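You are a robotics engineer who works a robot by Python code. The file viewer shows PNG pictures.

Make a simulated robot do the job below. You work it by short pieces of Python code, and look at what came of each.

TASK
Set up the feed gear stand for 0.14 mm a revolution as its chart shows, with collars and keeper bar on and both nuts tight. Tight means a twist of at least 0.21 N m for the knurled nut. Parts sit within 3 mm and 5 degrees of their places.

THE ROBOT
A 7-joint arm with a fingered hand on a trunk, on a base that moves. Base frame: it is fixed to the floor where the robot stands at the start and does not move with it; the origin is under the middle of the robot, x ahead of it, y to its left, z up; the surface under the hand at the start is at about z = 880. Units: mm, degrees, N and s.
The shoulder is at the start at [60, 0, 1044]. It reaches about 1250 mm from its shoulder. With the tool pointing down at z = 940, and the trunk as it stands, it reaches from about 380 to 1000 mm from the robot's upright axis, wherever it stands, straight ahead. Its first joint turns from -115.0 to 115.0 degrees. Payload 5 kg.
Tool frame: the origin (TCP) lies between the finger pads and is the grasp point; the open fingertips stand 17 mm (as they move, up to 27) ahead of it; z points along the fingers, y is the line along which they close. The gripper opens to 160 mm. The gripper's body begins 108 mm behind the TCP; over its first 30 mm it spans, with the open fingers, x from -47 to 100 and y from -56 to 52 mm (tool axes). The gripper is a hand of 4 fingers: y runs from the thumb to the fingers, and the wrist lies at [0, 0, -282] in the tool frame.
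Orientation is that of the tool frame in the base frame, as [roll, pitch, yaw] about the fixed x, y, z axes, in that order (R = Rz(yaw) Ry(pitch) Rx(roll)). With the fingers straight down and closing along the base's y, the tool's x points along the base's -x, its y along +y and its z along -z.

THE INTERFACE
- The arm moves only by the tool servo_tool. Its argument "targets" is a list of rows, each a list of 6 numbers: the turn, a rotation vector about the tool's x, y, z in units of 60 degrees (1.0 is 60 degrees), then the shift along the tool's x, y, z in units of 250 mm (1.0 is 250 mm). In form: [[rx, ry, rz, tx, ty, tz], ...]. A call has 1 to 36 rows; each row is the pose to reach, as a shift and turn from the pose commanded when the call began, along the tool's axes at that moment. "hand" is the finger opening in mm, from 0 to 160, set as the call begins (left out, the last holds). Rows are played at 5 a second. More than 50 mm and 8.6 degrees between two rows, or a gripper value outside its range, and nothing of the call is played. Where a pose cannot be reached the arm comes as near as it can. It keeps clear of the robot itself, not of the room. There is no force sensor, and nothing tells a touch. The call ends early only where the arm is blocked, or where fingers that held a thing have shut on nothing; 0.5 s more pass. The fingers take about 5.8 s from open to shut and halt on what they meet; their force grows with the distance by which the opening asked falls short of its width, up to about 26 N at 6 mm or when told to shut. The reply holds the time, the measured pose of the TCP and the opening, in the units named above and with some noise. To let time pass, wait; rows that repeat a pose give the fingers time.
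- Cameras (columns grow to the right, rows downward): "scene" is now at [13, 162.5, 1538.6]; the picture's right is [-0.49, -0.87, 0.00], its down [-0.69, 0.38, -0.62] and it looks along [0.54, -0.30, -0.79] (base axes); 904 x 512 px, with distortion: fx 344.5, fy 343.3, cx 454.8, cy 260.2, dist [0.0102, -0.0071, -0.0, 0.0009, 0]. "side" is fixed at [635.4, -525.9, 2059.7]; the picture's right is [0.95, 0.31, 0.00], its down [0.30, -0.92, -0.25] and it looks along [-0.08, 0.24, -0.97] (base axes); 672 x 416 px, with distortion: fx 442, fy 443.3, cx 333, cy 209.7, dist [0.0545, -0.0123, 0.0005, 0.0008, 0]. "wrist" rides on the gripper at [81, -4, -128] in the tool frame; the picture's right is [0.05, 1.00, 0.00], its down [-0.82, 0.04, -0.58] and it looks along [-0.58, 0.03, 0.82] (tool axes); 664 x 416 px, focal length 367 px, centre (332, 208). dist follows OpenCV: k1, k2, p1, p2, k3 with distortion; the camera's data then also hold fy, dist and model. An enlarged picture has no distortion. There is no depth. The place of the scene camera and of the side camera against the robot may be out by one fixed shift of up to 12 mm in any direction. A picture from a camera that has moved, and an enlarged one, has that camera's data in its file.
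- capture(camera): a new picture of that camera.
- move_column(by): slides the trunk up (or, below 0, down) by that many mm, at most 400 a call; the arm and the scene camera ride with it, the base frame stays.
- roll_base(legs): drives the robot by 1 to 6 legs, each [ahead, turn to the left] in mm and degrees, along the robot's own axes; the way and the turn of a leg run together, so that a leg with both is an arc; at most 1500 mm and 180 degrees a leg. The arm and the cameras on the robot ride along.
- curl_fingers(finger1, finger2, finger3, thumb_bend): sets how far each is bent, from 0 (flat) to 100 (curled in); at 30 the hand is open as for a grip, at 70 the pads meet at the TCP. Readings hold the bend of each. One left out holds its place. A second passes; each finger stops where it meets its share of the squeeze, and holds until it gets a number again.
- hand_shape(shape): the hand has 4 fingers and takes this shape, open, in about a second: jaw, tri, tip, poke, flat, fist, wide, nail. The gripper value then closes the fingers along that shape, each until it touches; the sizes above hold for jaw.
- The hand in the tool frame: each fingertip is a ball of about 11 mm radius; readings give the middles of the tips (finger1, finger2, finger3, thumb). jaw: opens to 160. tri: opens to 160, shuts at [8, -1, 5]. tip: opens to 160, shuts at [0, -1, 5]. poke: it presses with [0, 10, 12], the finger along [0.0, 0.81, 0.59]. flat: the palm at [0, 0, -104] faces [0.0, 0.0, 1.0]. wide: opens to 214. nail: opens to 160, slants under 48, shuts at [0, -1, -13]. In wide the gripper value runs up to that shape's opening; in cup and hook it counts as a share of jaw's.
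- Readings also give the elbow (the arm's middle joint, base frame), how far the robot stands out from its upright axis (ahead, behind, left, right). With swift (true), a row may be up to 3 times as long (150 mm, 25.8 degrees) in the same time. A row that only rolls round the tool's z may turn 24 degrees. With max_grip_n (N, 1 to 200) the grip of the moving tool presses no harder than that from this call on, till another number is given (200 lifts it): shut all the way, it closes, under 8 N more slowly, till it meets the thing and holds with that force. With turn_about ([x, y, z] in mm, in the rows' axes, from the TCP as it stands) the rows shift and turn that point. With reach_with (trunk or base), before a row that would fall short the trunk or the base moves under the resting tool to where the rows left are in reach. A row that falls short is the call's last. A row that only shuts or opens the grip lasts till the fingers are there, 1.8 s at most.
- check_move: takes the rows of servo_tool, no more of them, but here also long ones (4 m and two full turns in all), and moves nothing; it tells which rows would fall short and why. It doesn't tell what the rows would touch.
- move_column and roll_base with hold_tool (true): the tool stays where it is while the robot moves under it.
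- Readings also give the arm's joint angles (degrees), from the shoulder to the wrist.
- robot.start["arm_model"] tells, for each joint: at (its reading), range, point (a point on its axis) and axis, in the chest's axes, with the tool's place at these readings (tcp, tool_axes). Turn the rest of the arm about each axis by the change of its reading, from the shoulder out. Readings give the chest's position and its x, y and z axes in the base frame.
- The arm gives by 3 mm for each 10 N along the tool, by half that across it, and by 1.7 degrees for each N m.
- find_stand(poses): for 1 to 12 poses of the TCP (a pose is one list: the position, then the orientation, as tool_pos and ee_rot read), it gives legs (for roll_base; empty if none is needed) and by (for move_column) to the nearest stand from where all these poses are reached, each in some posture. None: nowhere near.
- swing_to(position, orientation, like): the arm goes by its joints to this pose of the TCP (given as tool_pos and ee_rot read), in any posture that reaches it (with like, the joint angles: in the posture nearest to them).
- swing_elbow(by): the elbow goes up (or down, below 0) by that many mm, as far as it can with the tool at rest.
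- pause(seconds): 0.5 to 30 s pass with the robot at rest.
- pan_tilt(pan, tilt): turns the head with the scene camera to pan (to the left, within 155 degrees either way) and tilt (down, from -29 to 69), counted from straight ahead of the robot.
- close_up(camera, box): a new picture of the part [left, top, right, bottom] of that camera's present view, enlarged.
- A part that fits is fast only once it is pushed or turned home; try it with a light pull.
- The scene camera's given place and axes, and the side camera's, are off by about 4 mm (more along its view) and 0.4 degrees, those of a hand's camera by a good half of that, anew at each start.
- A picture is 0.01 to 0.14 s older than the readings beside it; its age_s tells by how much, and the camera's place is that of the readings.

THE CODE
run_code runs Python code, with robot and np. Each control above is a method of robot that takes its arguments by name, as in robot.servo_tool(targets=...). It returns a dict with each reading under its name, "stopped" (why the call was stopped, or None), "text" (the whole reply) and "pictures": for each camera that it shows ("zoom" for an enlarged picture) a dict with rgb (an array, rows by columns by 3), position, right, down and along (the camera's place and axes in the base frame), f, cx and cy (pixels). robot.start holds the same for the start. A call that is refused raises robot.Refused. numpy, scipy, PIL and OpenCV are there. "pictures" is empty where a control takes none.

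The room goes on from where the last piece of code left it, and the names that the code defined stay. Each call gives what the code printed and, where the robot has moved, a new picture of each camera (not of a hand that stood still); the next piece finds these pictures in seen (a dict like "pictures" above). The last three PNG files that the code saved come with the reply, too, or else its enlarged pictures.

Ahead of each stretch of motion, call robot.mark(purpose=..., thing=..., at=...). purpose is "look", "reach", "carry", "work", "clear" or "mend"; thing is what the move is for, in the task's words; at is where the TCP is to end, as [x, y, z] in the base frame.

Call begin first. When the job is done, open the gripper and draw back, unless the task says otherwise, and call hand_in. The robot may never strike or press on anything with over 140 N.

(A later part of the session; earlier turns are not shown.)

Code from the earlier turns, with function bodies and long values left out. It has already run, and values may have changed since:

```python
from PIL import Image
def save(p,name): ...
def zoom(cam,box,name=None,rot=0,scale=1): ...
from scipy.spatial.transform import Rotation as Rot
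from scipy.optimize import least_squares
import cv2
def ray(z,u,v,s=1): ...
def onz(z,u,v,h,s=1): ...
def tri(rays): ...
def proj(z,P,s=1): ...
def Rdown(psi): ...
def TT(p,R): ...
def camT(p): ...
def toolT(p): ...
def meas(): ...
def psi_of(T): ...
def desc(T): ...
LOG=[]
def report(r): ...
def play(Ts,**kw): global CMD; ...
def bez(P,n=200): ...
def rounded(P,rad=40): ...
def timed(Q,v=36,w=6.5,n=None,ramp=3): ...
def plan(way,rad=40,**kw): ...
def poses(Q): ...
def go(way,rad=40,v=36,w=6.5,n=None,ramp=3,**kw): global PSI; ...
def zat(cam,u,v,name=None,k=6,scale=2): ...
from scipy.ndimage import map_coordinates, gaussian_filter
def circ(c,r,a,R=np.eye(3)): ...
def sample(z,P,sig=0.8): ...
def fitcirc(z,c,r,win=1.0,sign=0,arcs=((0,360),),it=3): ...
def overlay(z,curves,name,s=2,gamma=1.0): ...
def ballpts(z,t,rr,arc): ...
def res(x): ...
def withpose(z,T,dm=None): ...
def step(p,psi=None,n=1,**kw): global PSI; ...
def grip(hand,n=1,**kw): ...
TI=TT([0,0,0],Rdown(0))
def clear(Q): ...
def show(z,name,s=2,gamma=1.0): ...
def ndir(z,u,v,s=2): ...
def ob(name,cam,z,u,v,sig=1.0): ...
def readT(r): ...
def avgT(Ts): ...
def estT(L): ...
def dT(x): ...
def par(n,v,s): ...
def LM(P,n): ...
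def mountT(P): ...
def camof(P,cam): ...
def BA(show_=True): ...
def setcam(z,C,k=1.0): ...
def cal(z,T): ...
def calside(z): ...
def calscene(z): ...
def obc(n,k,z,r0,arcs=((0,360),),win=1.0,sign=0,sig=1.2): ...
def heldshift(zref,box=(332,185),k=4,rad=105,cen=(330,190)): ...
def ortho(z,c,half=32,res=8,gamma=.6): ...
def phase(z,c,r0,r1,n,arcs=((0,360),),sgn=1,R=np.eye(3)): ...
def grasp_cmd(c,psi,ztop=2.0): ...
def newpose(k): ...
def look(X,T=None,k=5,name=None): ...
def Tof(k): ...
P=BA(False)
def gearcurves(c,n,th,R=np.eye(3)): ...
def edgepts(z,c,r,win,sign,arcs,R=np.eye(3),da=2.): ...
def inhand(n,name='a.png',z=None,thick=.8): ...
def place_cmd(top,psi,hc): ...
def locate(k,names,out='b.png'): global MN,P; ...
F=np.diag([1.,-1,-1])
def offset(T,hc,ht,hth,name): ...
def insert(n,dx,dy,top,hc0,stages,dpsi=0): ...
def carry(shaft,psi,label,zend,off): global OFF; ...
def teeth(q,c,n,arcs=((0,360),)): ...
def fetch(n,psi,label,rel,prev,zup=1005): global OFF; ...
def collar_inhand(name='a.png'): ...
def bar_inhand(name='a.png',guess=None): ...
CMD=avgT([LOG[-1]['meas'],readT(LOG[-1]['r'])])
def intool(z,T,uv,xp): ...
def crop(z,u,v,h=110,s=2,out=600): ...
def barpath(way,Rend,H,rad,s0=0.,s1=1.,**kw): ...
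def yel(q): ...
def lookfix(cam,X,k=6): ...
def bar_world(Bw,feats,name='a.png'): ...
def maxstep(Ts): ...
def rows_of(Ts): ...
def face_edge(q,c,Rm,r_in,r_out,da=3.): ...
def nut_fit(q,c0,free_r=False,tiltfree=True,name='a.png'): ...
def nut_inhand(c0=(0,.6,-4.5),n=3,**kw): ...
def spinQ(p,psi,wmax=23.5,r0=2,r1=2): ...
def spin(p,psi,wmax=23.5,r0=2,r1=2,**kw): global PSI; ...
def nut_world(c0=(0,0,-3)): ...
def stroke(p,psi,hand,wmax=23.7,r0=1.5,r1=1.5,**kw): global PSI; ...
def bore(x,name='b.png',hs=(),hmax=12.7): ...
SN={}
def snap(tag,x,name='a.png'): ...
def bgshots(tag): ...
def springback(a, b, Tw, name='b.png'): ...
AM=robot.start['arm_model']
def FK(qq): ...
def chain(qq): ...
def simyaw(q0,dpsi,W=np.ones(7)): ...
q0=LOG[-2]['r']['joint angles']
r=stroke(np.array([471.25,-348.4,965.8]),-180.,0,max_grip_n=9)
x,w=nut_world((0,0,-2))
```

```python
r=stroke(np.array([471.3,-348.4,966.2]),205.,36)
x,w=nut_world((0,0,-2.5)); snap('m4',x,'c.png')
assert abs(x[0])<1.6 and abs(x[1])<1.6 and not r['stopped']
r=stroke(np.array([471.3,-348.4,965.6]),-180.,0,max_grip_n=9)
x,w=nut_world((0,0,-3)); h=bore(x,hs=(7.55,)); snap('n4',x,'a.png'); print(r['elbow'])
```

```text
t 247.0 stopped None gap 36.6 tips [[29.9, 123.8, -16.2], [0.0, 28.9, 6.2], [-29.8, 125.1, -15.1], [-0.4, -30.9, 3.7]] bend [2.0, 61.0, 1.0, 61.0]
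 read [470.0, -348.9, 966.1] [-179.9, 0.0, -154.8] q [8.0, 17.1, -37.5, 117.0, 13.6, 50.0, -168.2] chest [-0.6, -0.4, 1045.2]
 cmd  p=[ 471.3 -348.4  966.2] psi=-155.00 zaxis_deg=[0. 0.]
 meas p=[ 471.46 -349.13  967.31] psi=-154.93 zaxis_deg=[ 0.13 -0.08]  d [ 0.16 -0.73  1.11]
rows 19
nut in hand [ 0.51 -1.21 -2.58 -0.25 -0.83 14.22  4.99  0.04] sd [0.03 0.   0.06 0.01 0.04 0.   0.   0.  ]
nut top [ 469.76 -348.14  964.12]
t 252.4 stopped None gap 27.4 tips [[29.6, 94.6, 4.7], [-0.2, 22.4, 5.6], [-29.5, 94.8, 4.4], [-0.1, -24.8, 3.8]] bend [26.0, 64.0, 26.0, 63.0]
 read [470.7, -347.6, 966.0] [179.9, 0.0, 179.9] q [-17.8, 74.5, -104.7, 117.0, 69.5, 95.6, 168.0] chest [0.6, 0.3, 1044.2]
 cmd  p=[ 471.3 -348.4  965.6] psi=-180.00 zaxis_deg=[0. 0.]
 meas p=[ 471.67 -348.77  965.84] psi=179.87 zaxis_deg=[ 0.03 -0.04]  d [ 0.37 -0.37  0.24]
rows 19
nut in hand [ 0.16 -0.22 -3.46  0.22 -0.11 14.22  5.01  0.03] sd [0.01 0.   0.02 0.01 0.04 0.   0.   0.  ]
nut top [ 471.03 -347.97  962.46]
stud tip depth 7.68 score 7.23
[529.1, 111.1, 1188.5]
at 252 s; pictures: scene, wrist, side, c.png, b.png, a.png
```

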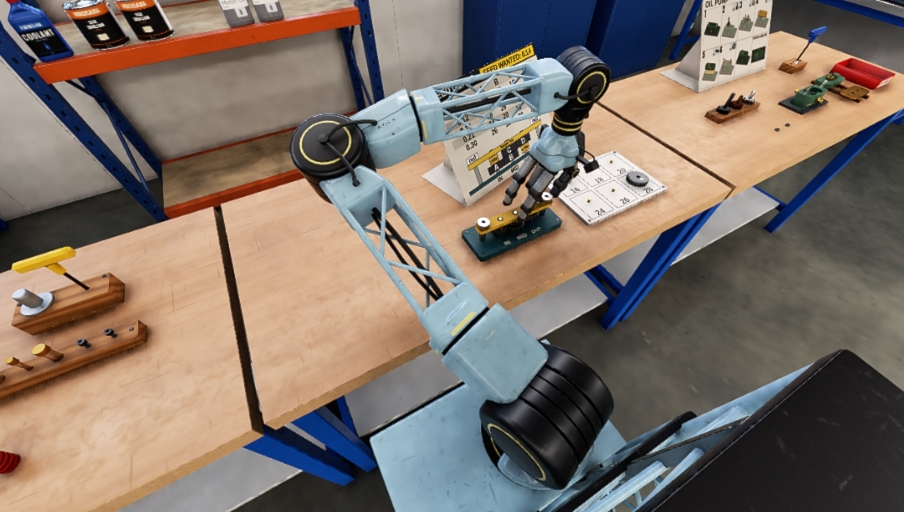

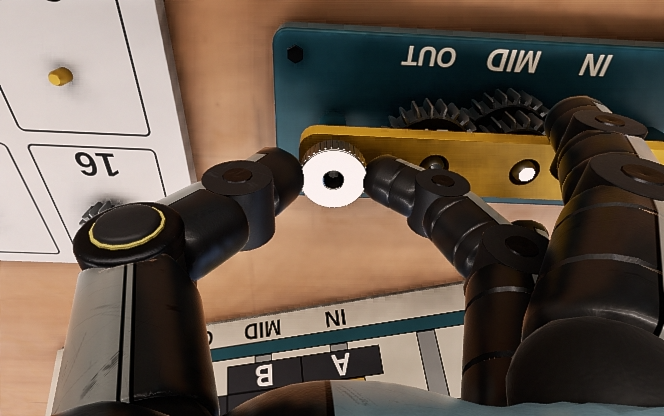

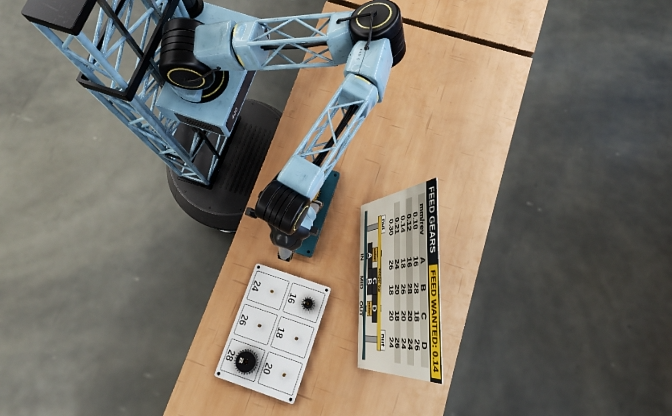

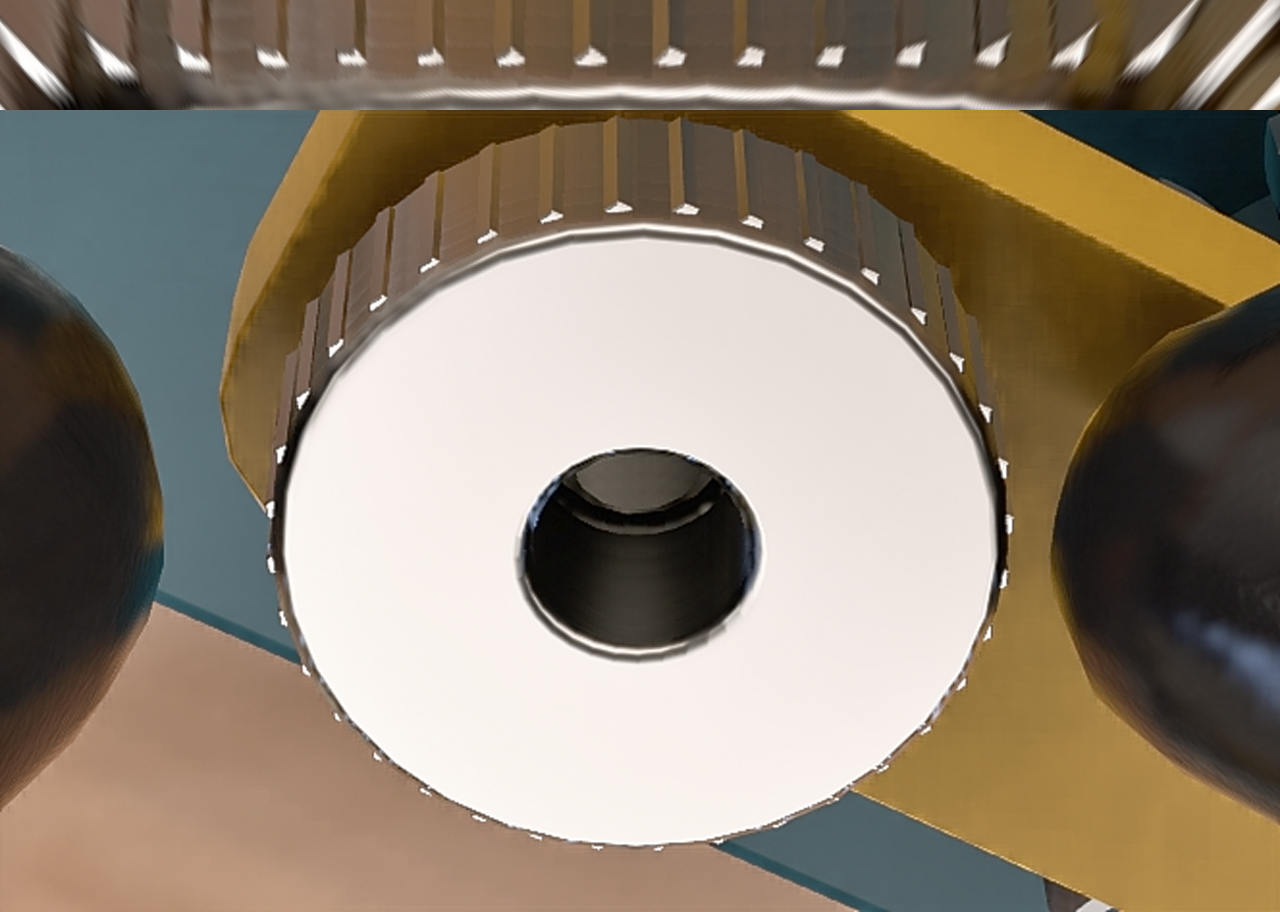

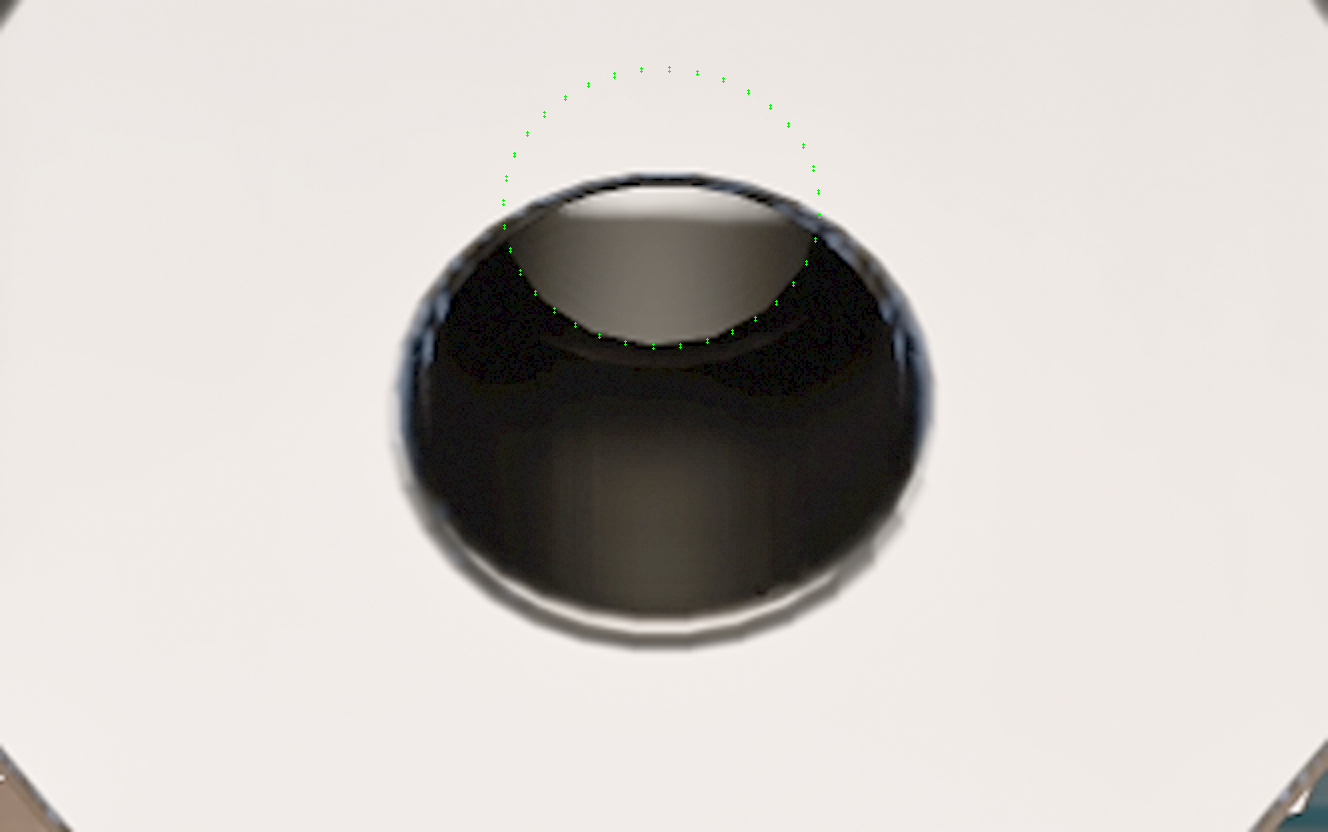

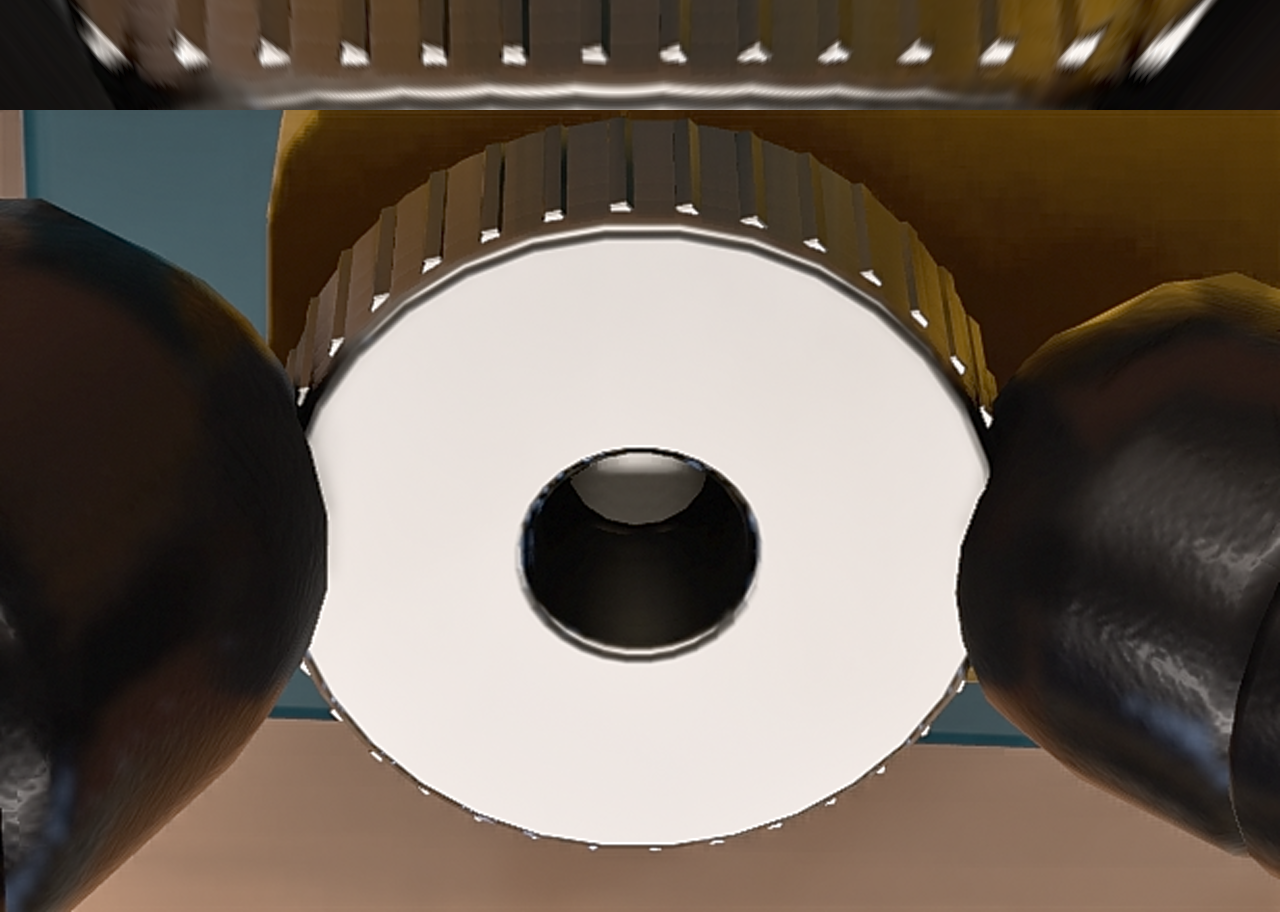

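```python
p=np.array([471.3,-348.4,963.2])
Q=spinQ(p,-73.,21,1.5,2); u=np.clip((Q[:,3]+130)/52,0,1); Q[:,2]=CMD[2,3]+(p[2]-CMD[2,3])*u; print(Q.round(1))
robot.mark(purpose='work',thing='second knurled nut',at=[float(v) for v in p])
r=play([CMD.copy()]+poses(Q),hand=36); PSI=-73.
x,w=nut_world((0,0,-2)); snap('m5',x,'c.png')
```

```text
[[ 471.3 -348.4  965.6 -173.3]
 [ 471.3 -348.4  965.6 -153.2]
 [ 471.3 -348.4  965.6 -133.2]
 [ 471.3 -348.4  964.8 -113.1]
 [ 471.3 -348.4  963.9  -93.1]
 [ 471.3 -348.4  963.2  -78. ]
 [ 471.3 -348.4  963.2  -73. ]]
t 255.4 stopped None gap 35.9 tips [[30.3, 125.2, -15.2], [-0.4, 28.0, 6.4], [-29.8, 125.5, -14.2], [-0.1, -29.6, 3.9]] bend [1.0, 61.0, 2.0, 61.0]
 read [471.0, -348.1, 962.1] [180.0, 0.3, -73.0] q [-20.6, 57.9, -93.8, 117.2, 59.5, 79.2, 68.5] chest [0.5, -0.0, 1044.8]
 cmd  p=[ 471.3 -348.4  963.2] psi=-73.00 zaxis_deg=[0. 0.]
 meas p=[ 471.76 -347.62  962.6 ] psi=-73.03 zaxis_deg=[-0.08  0.35]  d [ 0.46  0.78 -0.6 ]
nut in hand [ 0.68  0.65 -0.79  0.48  0.55 14.22  4.97  0.04] sd [0.01 0.   0.02 0.02 0.01 0.   0.   0.  ]
nut top [ 472.2  -348.32  961.55]
at 255 s; pictures: scene, wrist, side, a.png, c.png
```

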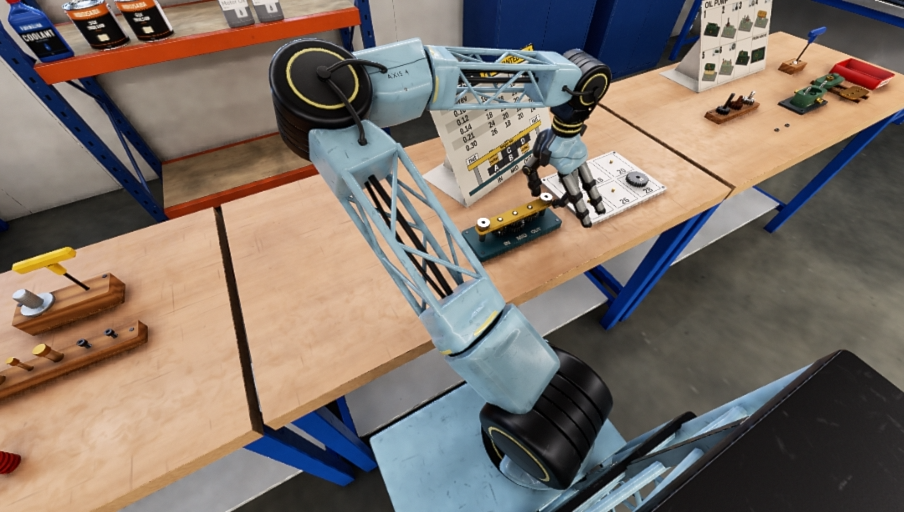

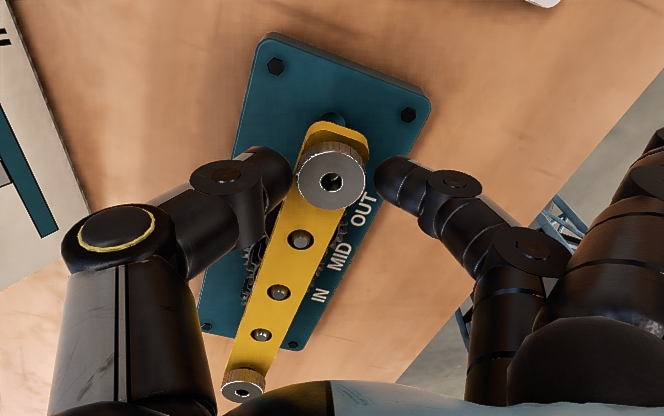

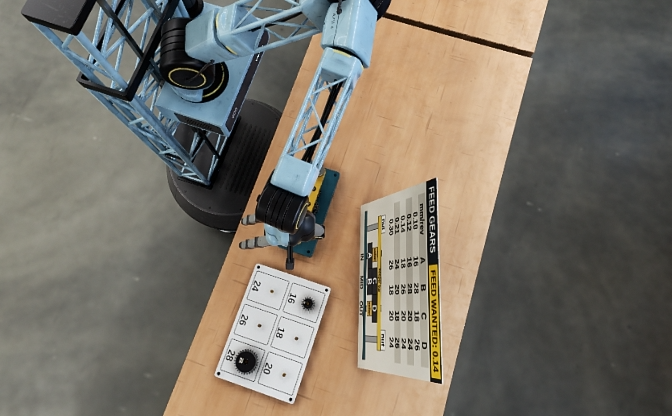

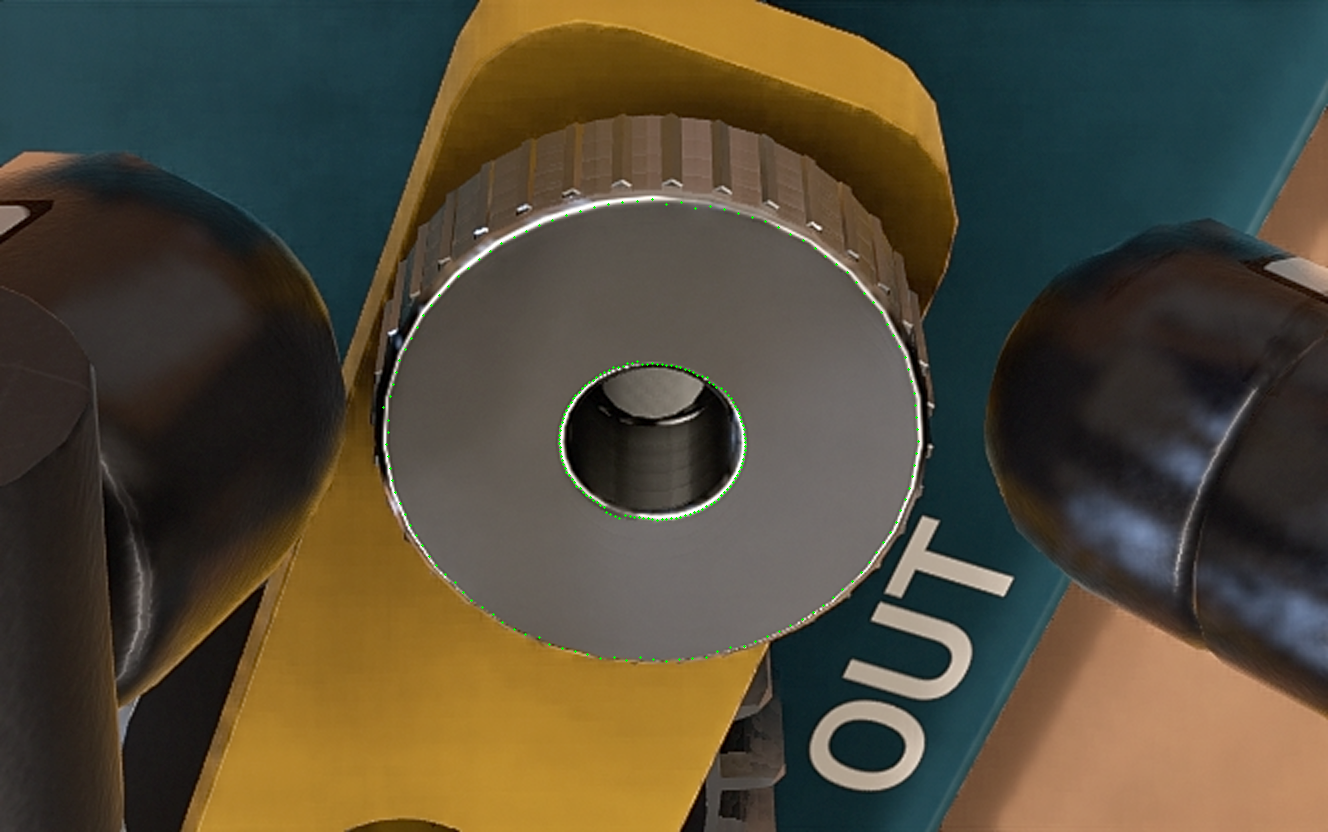

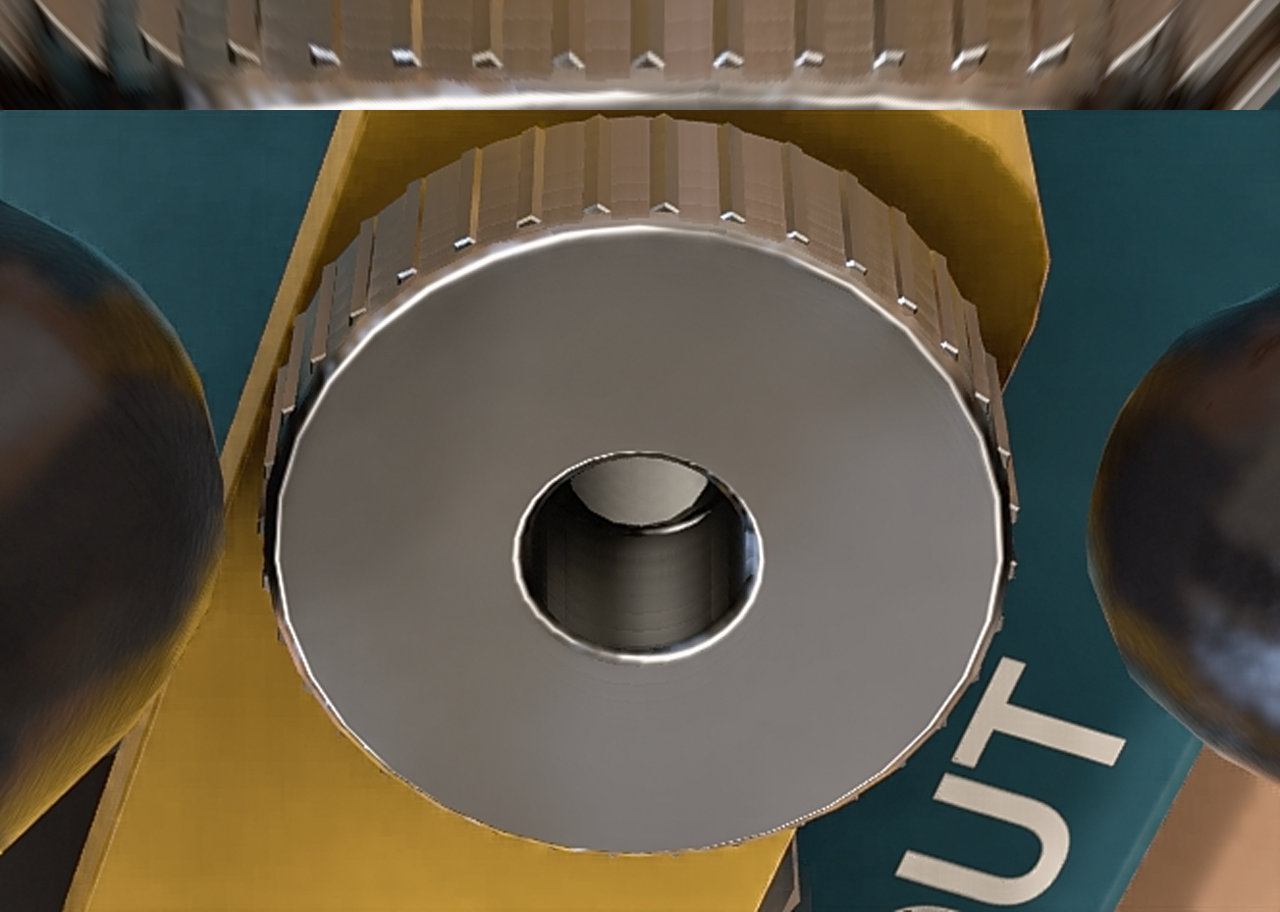

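```python
p=CMD[:3,3]+[.4,-.1,0]
ds=np.cumsum([0,.5,2,3,3.5,3.5,3.5,3.5,3,2,1.5,1,1])
Ts=[CMD.copy()]+poses([[*(CMD[:3,3]+(p-CMD[:3,3])*min(1,i/2)),PSI-d] for i,d in enumerate(ds) if i>0])
r=play(Ts,hand=0,max_grip_n=200); PSI=PSI-ds[-1]
def lmshots(tag,ref=None,names=('b01','b11','OUTt','MIDt','INt')):
    T=estT(LOG[-1]); out=[]
    for i,n in enumerate(names):
        X=F@(np.linalg.inv(T)@np.r_[LM(P,n),1])[:3] if ref is None else SN[ref]['lm'][i][0]
        zs=[look(X,TI,k=6) for j in range(3)]; z=dict(zs[0]); z['rgb']=np.mean([a['rgb'].astype(float) for a in zs],0); out.append((X,cal(z,TI)))
    SN[tag]['lm']=out
def lmmotion(a,b,name='b.png'):
    M=[];tiles=[]
    for (X,qa),(_,qb) in zip(SN[a]['lm'],SN[b]['lm']):
        def pre(q):
            im=np.sqrt(gaussian_filter(q['rgb'],(1,1,0))); return np.sqrt(np.sqrt((np.gradient(im,axis=0)**2+np.gradient(im,axis=1)**2).sum(-1))).astype(np.float32)
        A,B=pre(qa),pre(qb); uv=proj(qa,X); s=int(5.6*qa['f']/((X-qa['position'])@qa['along'])); u,v=uv.astype(int)
        R_=cv2.matchTemplate(B,A[v-s:v+s,u-s:u+s],cv2.TM_CCOEFF_NORMED); j,i=np.unravel_index(R_.argmax(),R_.shape)
        sub=lambda m,c,p_:(m-p_)/(2*(m-2*c+p_)); d=np.array([i+sub(*R_[j,i-1:i+2])-(u-s),j+sub(*R_[j-1:j+2,i])-(v-s)])
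        if R_.max()>.8: M.append((X,qb,uv+d))
        tiles.append(np.concatenate([qa['rgb'][v-90:v+90,u-90:u+90],qb['rgb'][v-90:v+90,u-90:u+90]],0)); print('  ',d.round(2),R_.max().round(3))
    def rs(y):
        Rm=Rot.from_rotvec(np.radians(y[3:])).as_matrix(); return np.concatenate([proj(q,Rm.T@(X-y[:3]))-v for X,q,v in M]+[y[3:5]*1.5,y[:3]*.1])
    f=least_squares(rs,np.zeros(6)); print(a,'->',b,'shift',f.x[:3].round(2).tolist(),'turn',f.x[3:].round(3).tolist(),'res',np.abs(f.fun[:-5]).max().round(2))
    Image.fromarray((255*(np.concatenate(tiles,1)/255)**.6).astype(np.uint8)).save(name); return f.x
x,w=nut_world((0,0,-1)); snap('n5',x,'c.png'); lmshots('n5')
r=robot.pause(seconds=0.5); report(r)
x,w=nut_world((0,0,-1)); snap('n5b',x,'d.png'); lmshots('n5b','n5'); y=lmmotion('n5','n5b')
```

```text
t 258.7 stopped None gap 25.3 tips [[30.1, 106.0, 0.1], [0.7, 21.9, 6.0], [-29.9, 95.0, 3.8], [0.3, -23.6, 3.1]] bend [17.0, 64.0, 27.0, 63.0]
 read [471.5, -348.4, 962.3] [179.8, 0.0, -100.4] q [-20.2, 62.8, -96.9, 117.1, 62.5, 83.5, 93.4] chest [0.6, -0.0, 1044.3]
 cmd  p=[ 471.7 -348.5  963.2] psi=-101.00 zaxis_deg=[0. 0.]
 meas p=[ 471.64 -348.99  962.79] psi=-100.23 zaxis_deg=[-0.18  0.08]  d [-0.06 -0.49 -0.41]
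nut in hand [ 0.36 -0.34 -0.51  0.28  0.18 14.22  4.96  0.06] sd [0.01 0.   0.01 0.04 0.05 0.   0.   0.  ]
nut top [ 471.17 -348.99  962.04]
t 259.2 stopped None gap 25.3 tips [[30.1, 106.0, 0.1], [0.7, 21.9, 6.0], [-29.9, 95.0, 3.8], [0.3, -23.6, 3.1]] bend [17.0, 64.0, 27.0, 63.0]
 read [471.4, -348.4, 962.3] [179.7, 0.0, -100.5] q [-20.3, 62.8, -96.9, 117.1, 62.5, 83.5, 93.6] chest [0.3, -0.1, 1044.3]
 cmd  p=[ 471.7 -348.5  963.2] psi=-101.00 zaxis_deg=[0. 0.]
 meas p=[ 471.59 -349.05  962.8 ] psi=-100.39 zaxis_deg=[-0.22  0.03]  d [-0.11 -0.55 -0.4 ]
nut in hand [ 0.46 -0.37 -0.52  0.26  0.23 14.22  4.97  0.06] sd [0.03 0.   0.06 0.01 0.15 0.   0.   0.  ]
nut top [ 471.05 -349.11  962.03]
   [-2.95 -3.72] 0.941
   [-1.19  5.9 ] 0.979
   [6.27 0.15] 0.985
   [10.47  0.93] 0.975
   [13.86  1.76] 0.984
n5 -> n5b shift [-0.09, 0.02, -0.04] turn [-0.013, -0.157, -0.637] res 0.06
at 259 s; pictures: scene, wrist, side, a.png, d.png, b.png
```

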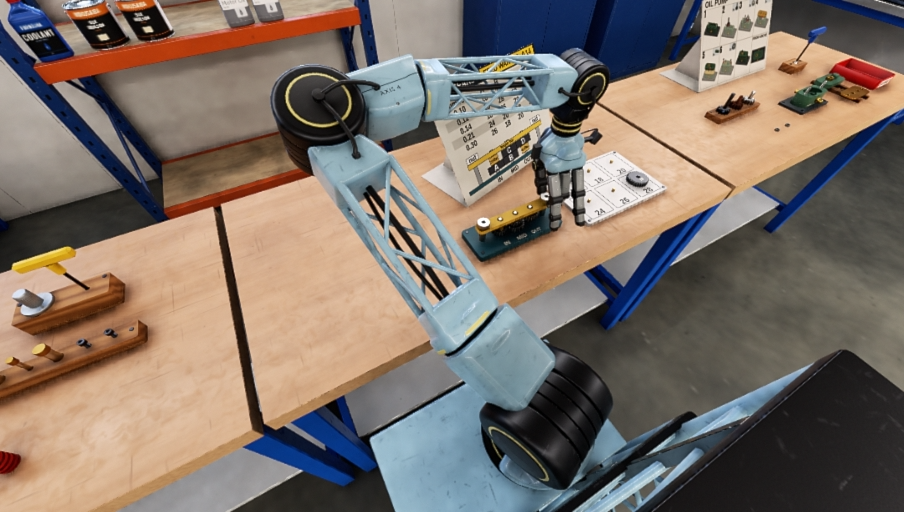

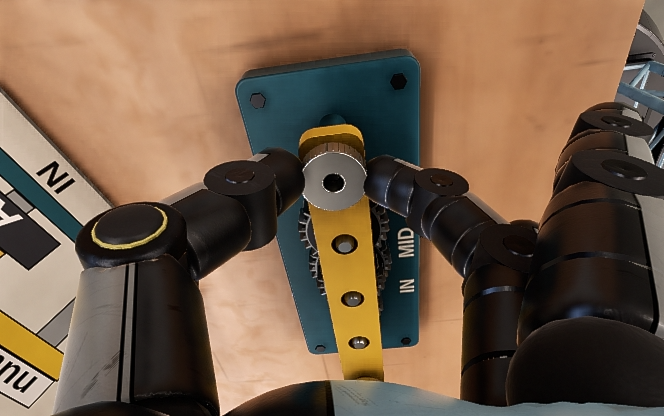

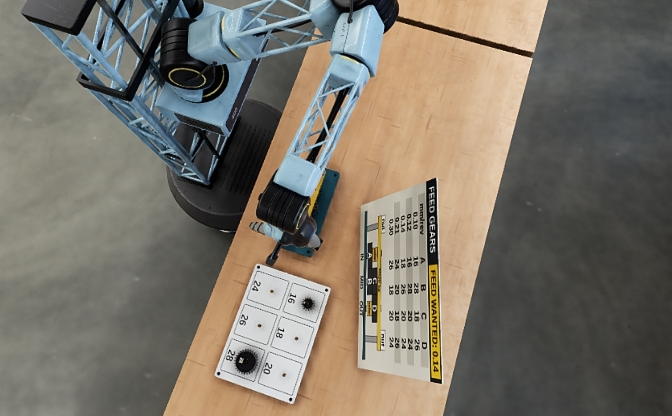

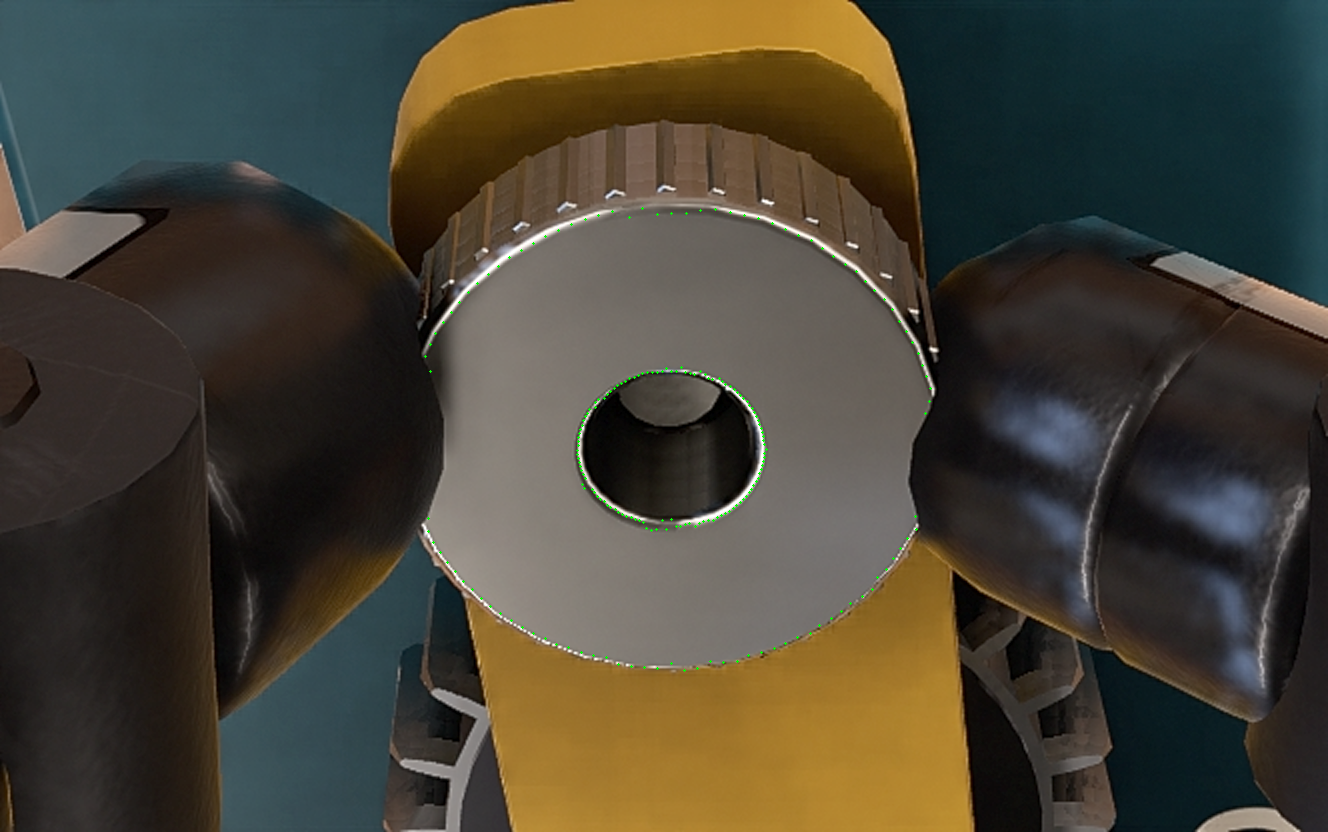

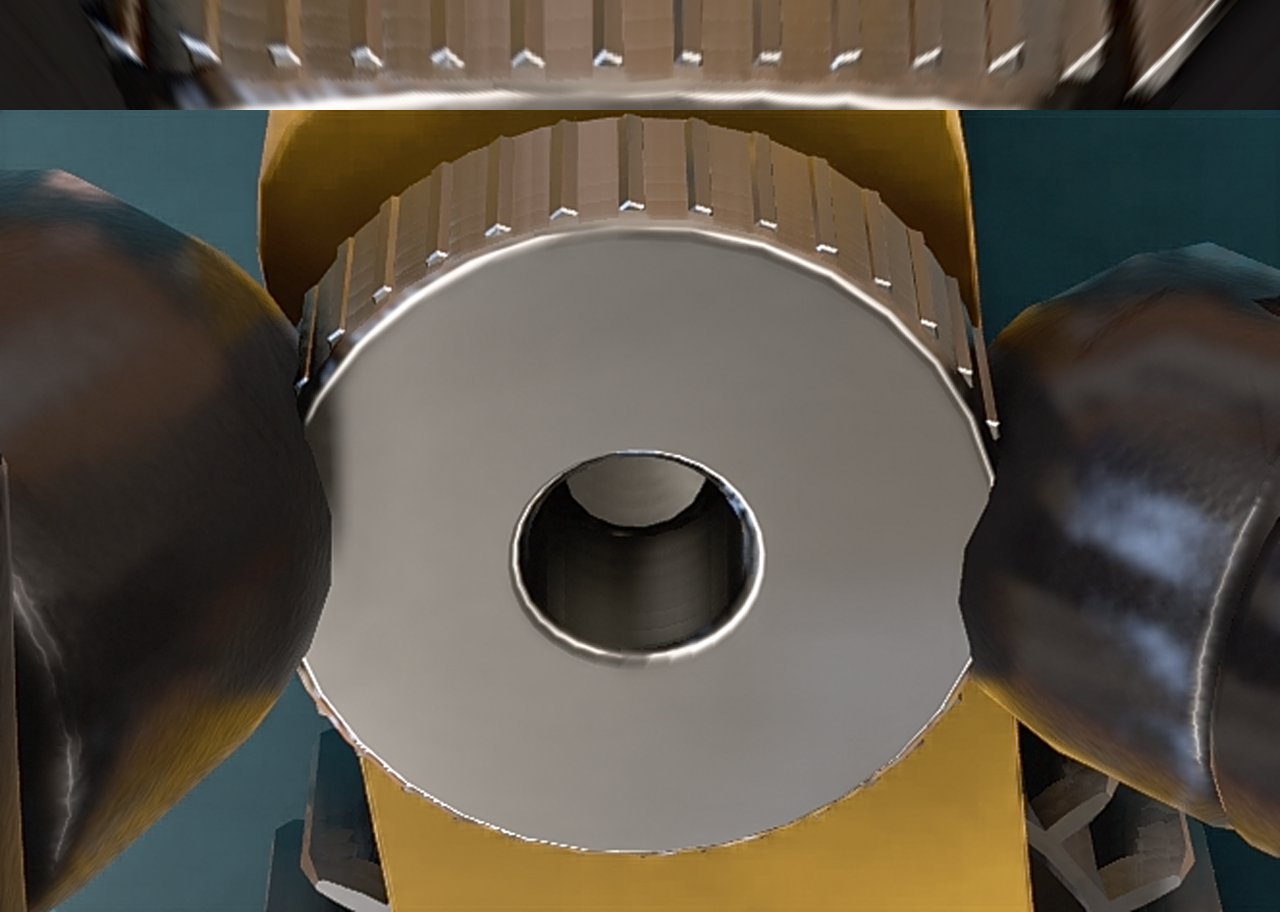

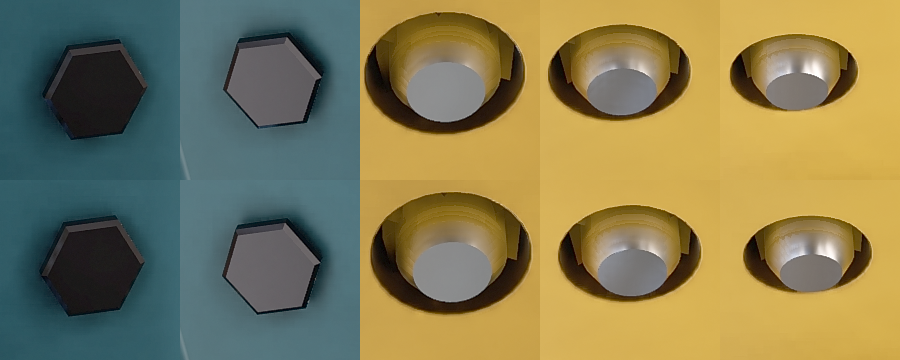

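```python
robot.mark(purpose='clear',thing='second knurled nut',at=[float(v) for v in CMD[:3,3]])
r=grip(39)
x,w=nut_world((0,0,-1)); snap('m6',x,'c.png'); lmshots('m6','n5b'); y=lmmotion('n5b','m6')
print('twist held, N m',abs(y[5])/1.7)
```

```text
t 260.6 stopped None gap 40.8 tips [[29.3, 115.9, -6.4], [0.8, 29.8, 6.2], [-29.8, 120.7, -11.4], [0.2, -33.5, 4.0]] bend [8.0, 60.0, 5.0, 60.0]
 read [471.5, -348.3, 962.2] [180.0, 0.0, -100.8] q [-20.3, 62.9, -97.0, 117.1, 62.6, 83.6, 93.9] chest [0.3, -0.1, 1044.3]
 cmd  p=[ 471.7 -348.5  963.2] psi=-101.00 zaxis_deg=[0. 0.]
 meas p=[ 472.69 -347.65  962.76] psi=-100.78 zaxis_deg=[-0.1   0.06]  d [ 0.99  0.85 -0.44]
nut in hand [ 0.42 -0.39 -0.48  0.3   0.36 14.22  4.97  0.04] sd [0.02 0.   0.03 0.01 0.07 0.   0.   0.  ]
nut top [ 471.63 -348.32  962.  ]
   [-0.12 -3.45] 0.935
   [0.19 1.67] 0.973
   [ 3.83 -0.48] 0.965
   [ 6.19 -0.58] 0.963
   [ 8.08 -0.73] 0.983
n5b -> m6 shift [-0.09, 0.01, -0.1] turn [0.079, 0.032, -0.364] res 0.09
twist held, N m 0.21441068545265804
at 261 s; pictures: scene, wrist, side, a.png, c.png, b.png
```

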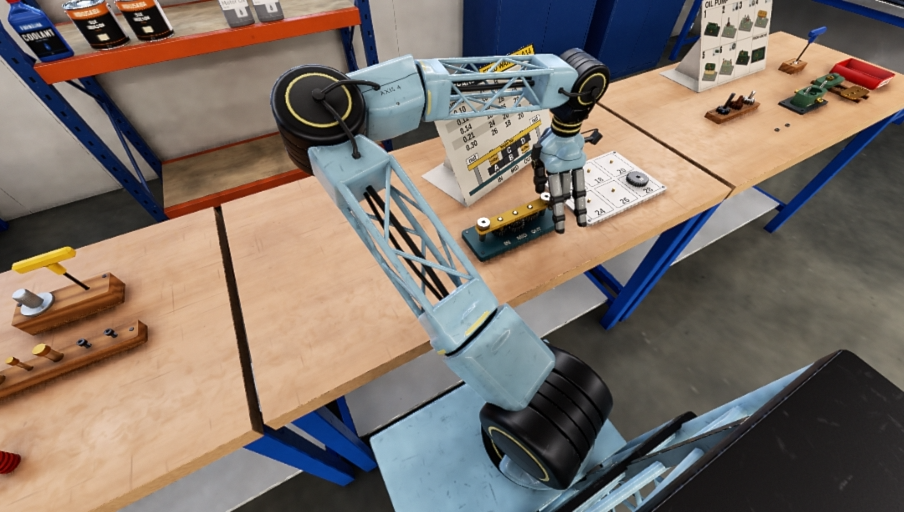

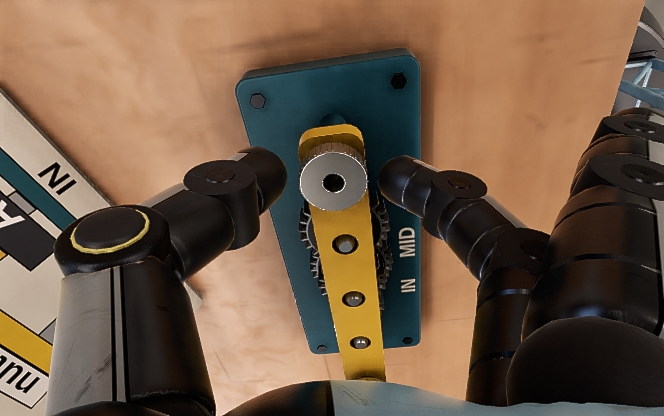

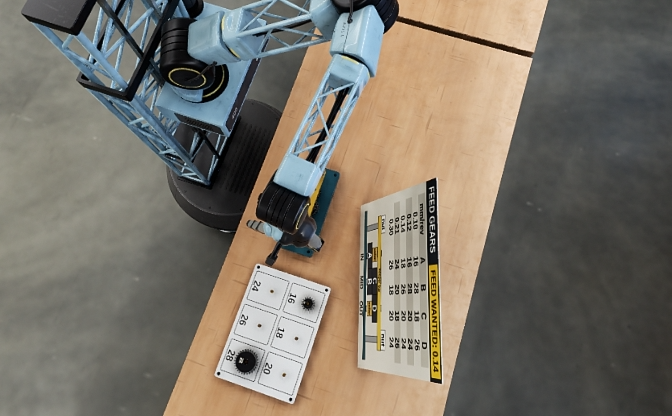

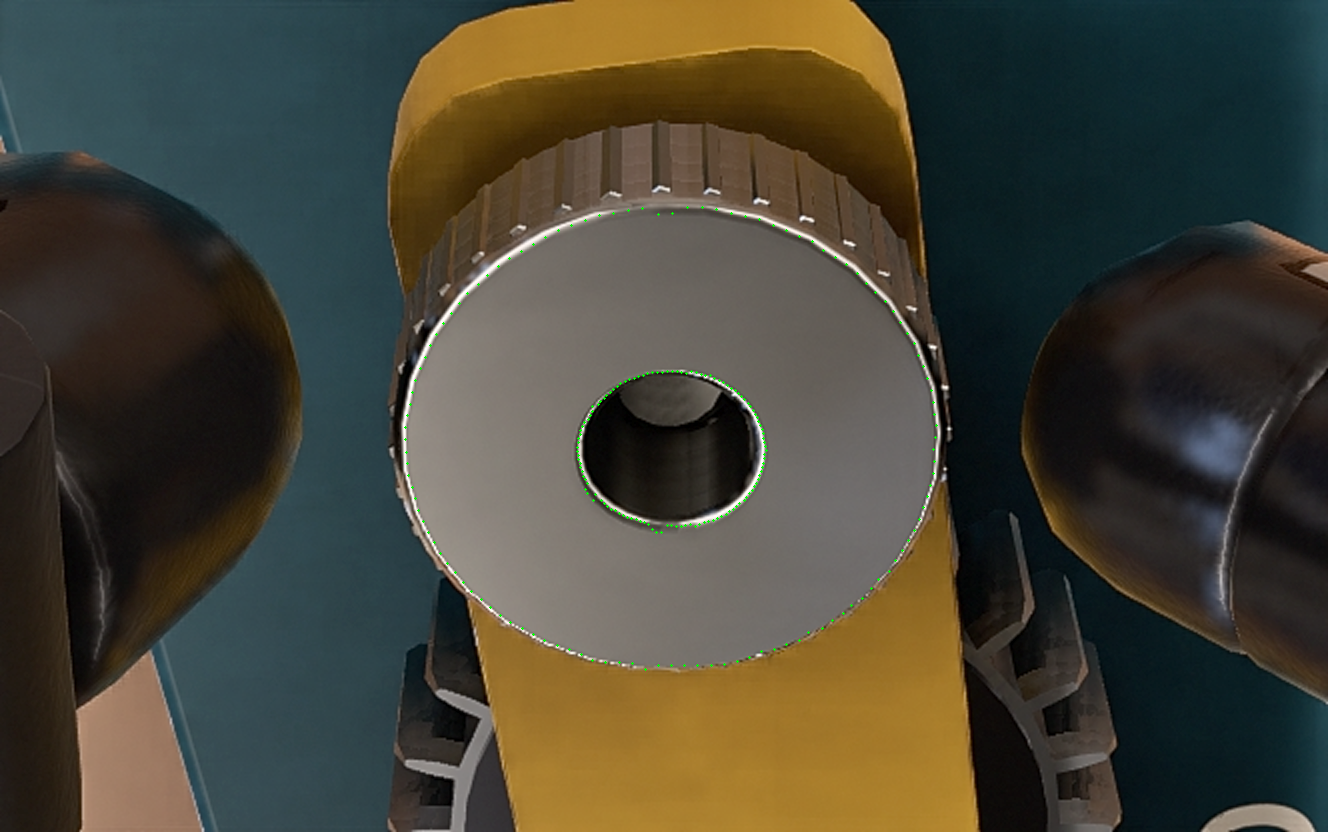

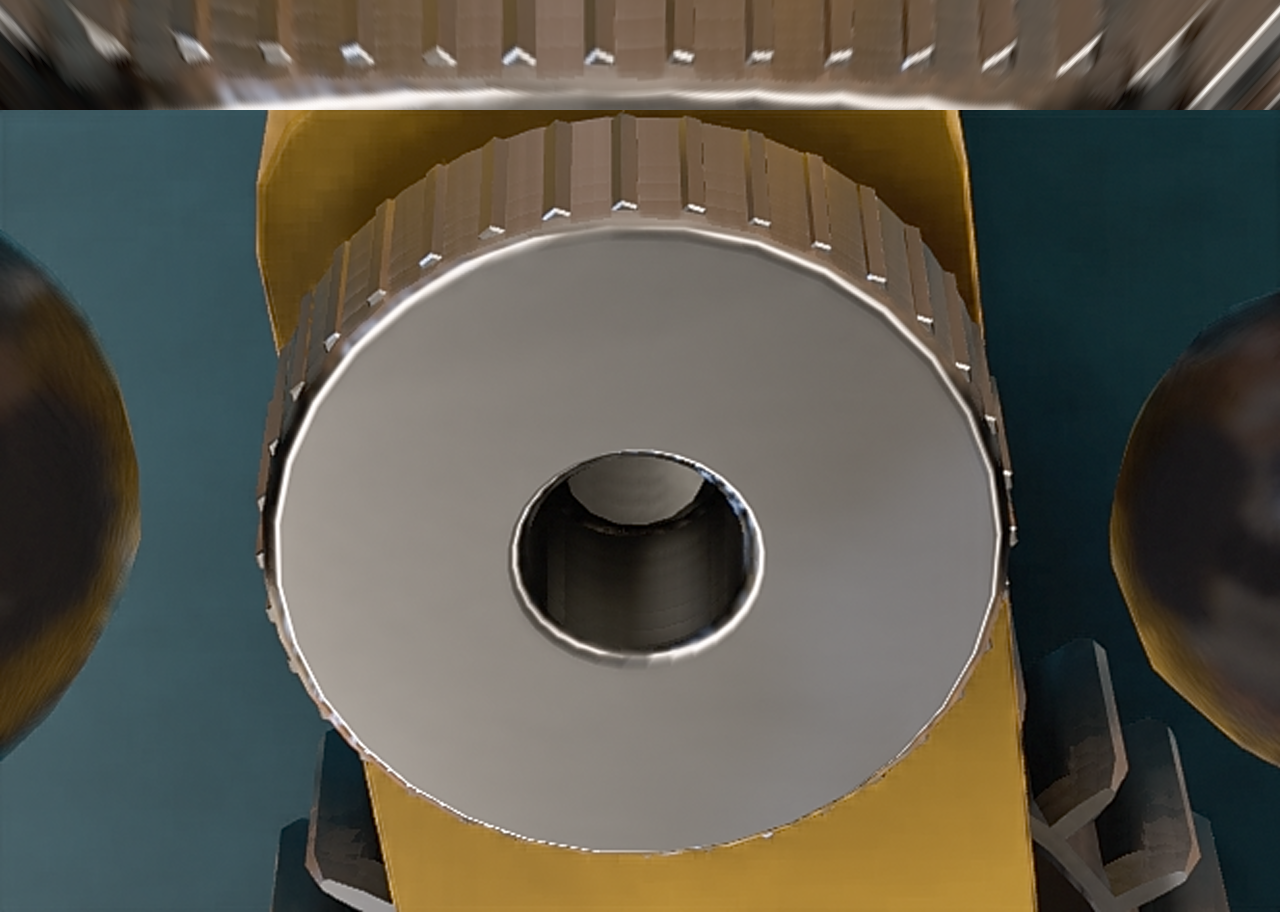

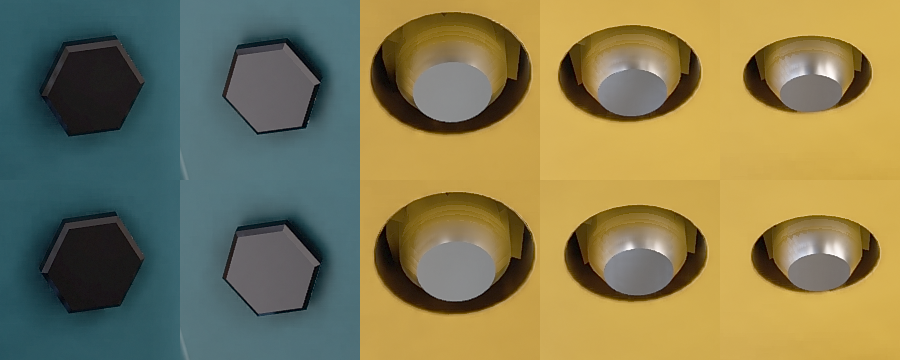

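```python
def strip(tag,x=None):
    q=SN[tag]['q']; x=SN[tag]['x'] if x is None else x
    a=np.arange(45,-45,-.05); d=np.linspace(-7.5,-.8,100)
    S=sample(q,circ(x[:3],14.9+0*a,a)[None]+np.array([0,0,1.])*d[:,None,None],.6).sum(-1)
    return S-gaussian_filter(S,(0,60))
def ribshift(a,b):
    A,B=strip(a),strip(b); out=[]
    for rows in (slice(0,60),slice(70,100)):
        sh=np.arange(-60,61); c=np.array([(A[rows,100:-100]*np.roll(B,s,1)[rows,100:-100]).sum() for s in sh]); i=c.argmax()
        out.append(round(.05*(sh[i]+(c[i-1]-c[i+1])/(2*(c[i-1]-2*c[i]+c[i+1]))),3))
    return out
for a,b,hand in (('n5','n5b',-.637),('n5b','m6',-.364),('n5','m6',-1.001),('s7','o7',-.496)):
    s=ribshift(a,b); print(a,b,'ribs in hand',s,'nut in world',np.round(np.array(s)+hand,3),'centres',SN[a]['x'][:3],SN[b]['x'][:3])
Image.fromarray(np.concatenate([SN[t]['strip'] for t in ('m5','n5','n5b','m6','s5','o6','s6','s7','o7')],0)).save('a.png')
```

```text
n5 n5b ribs in hand [np.float64(0.51), np.float64(0.55)] nut in world [-0.13 -0.09] centres [ 0.36 -0.34 -0.51] [ 0.46 -0.37 -0.52]
n5b m6 ribs in hand [np.float64(0.957), np.float64(1.005)] nut in world [0.59 0.64] centres [ 0.46 -0.37 -0.52] [ 0.42 -0.39 -0.48]
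n5 m6 ribs in hand [np.float64(1.481), np.float64(1.529)] nut in world [0.48 0.53] centres [ 0.36 -0.34 -0.51] [ 0.42 -0.39 -0.48]
s7 o7 ribs in hand [np.float64(1.305), np.float64(1.256)] nut in world [0.81 0.76] centres [-1.95 -0.1  -0.18] [-0.08 -0.55 -0.95]
at 261 s; pictures: a.png
```

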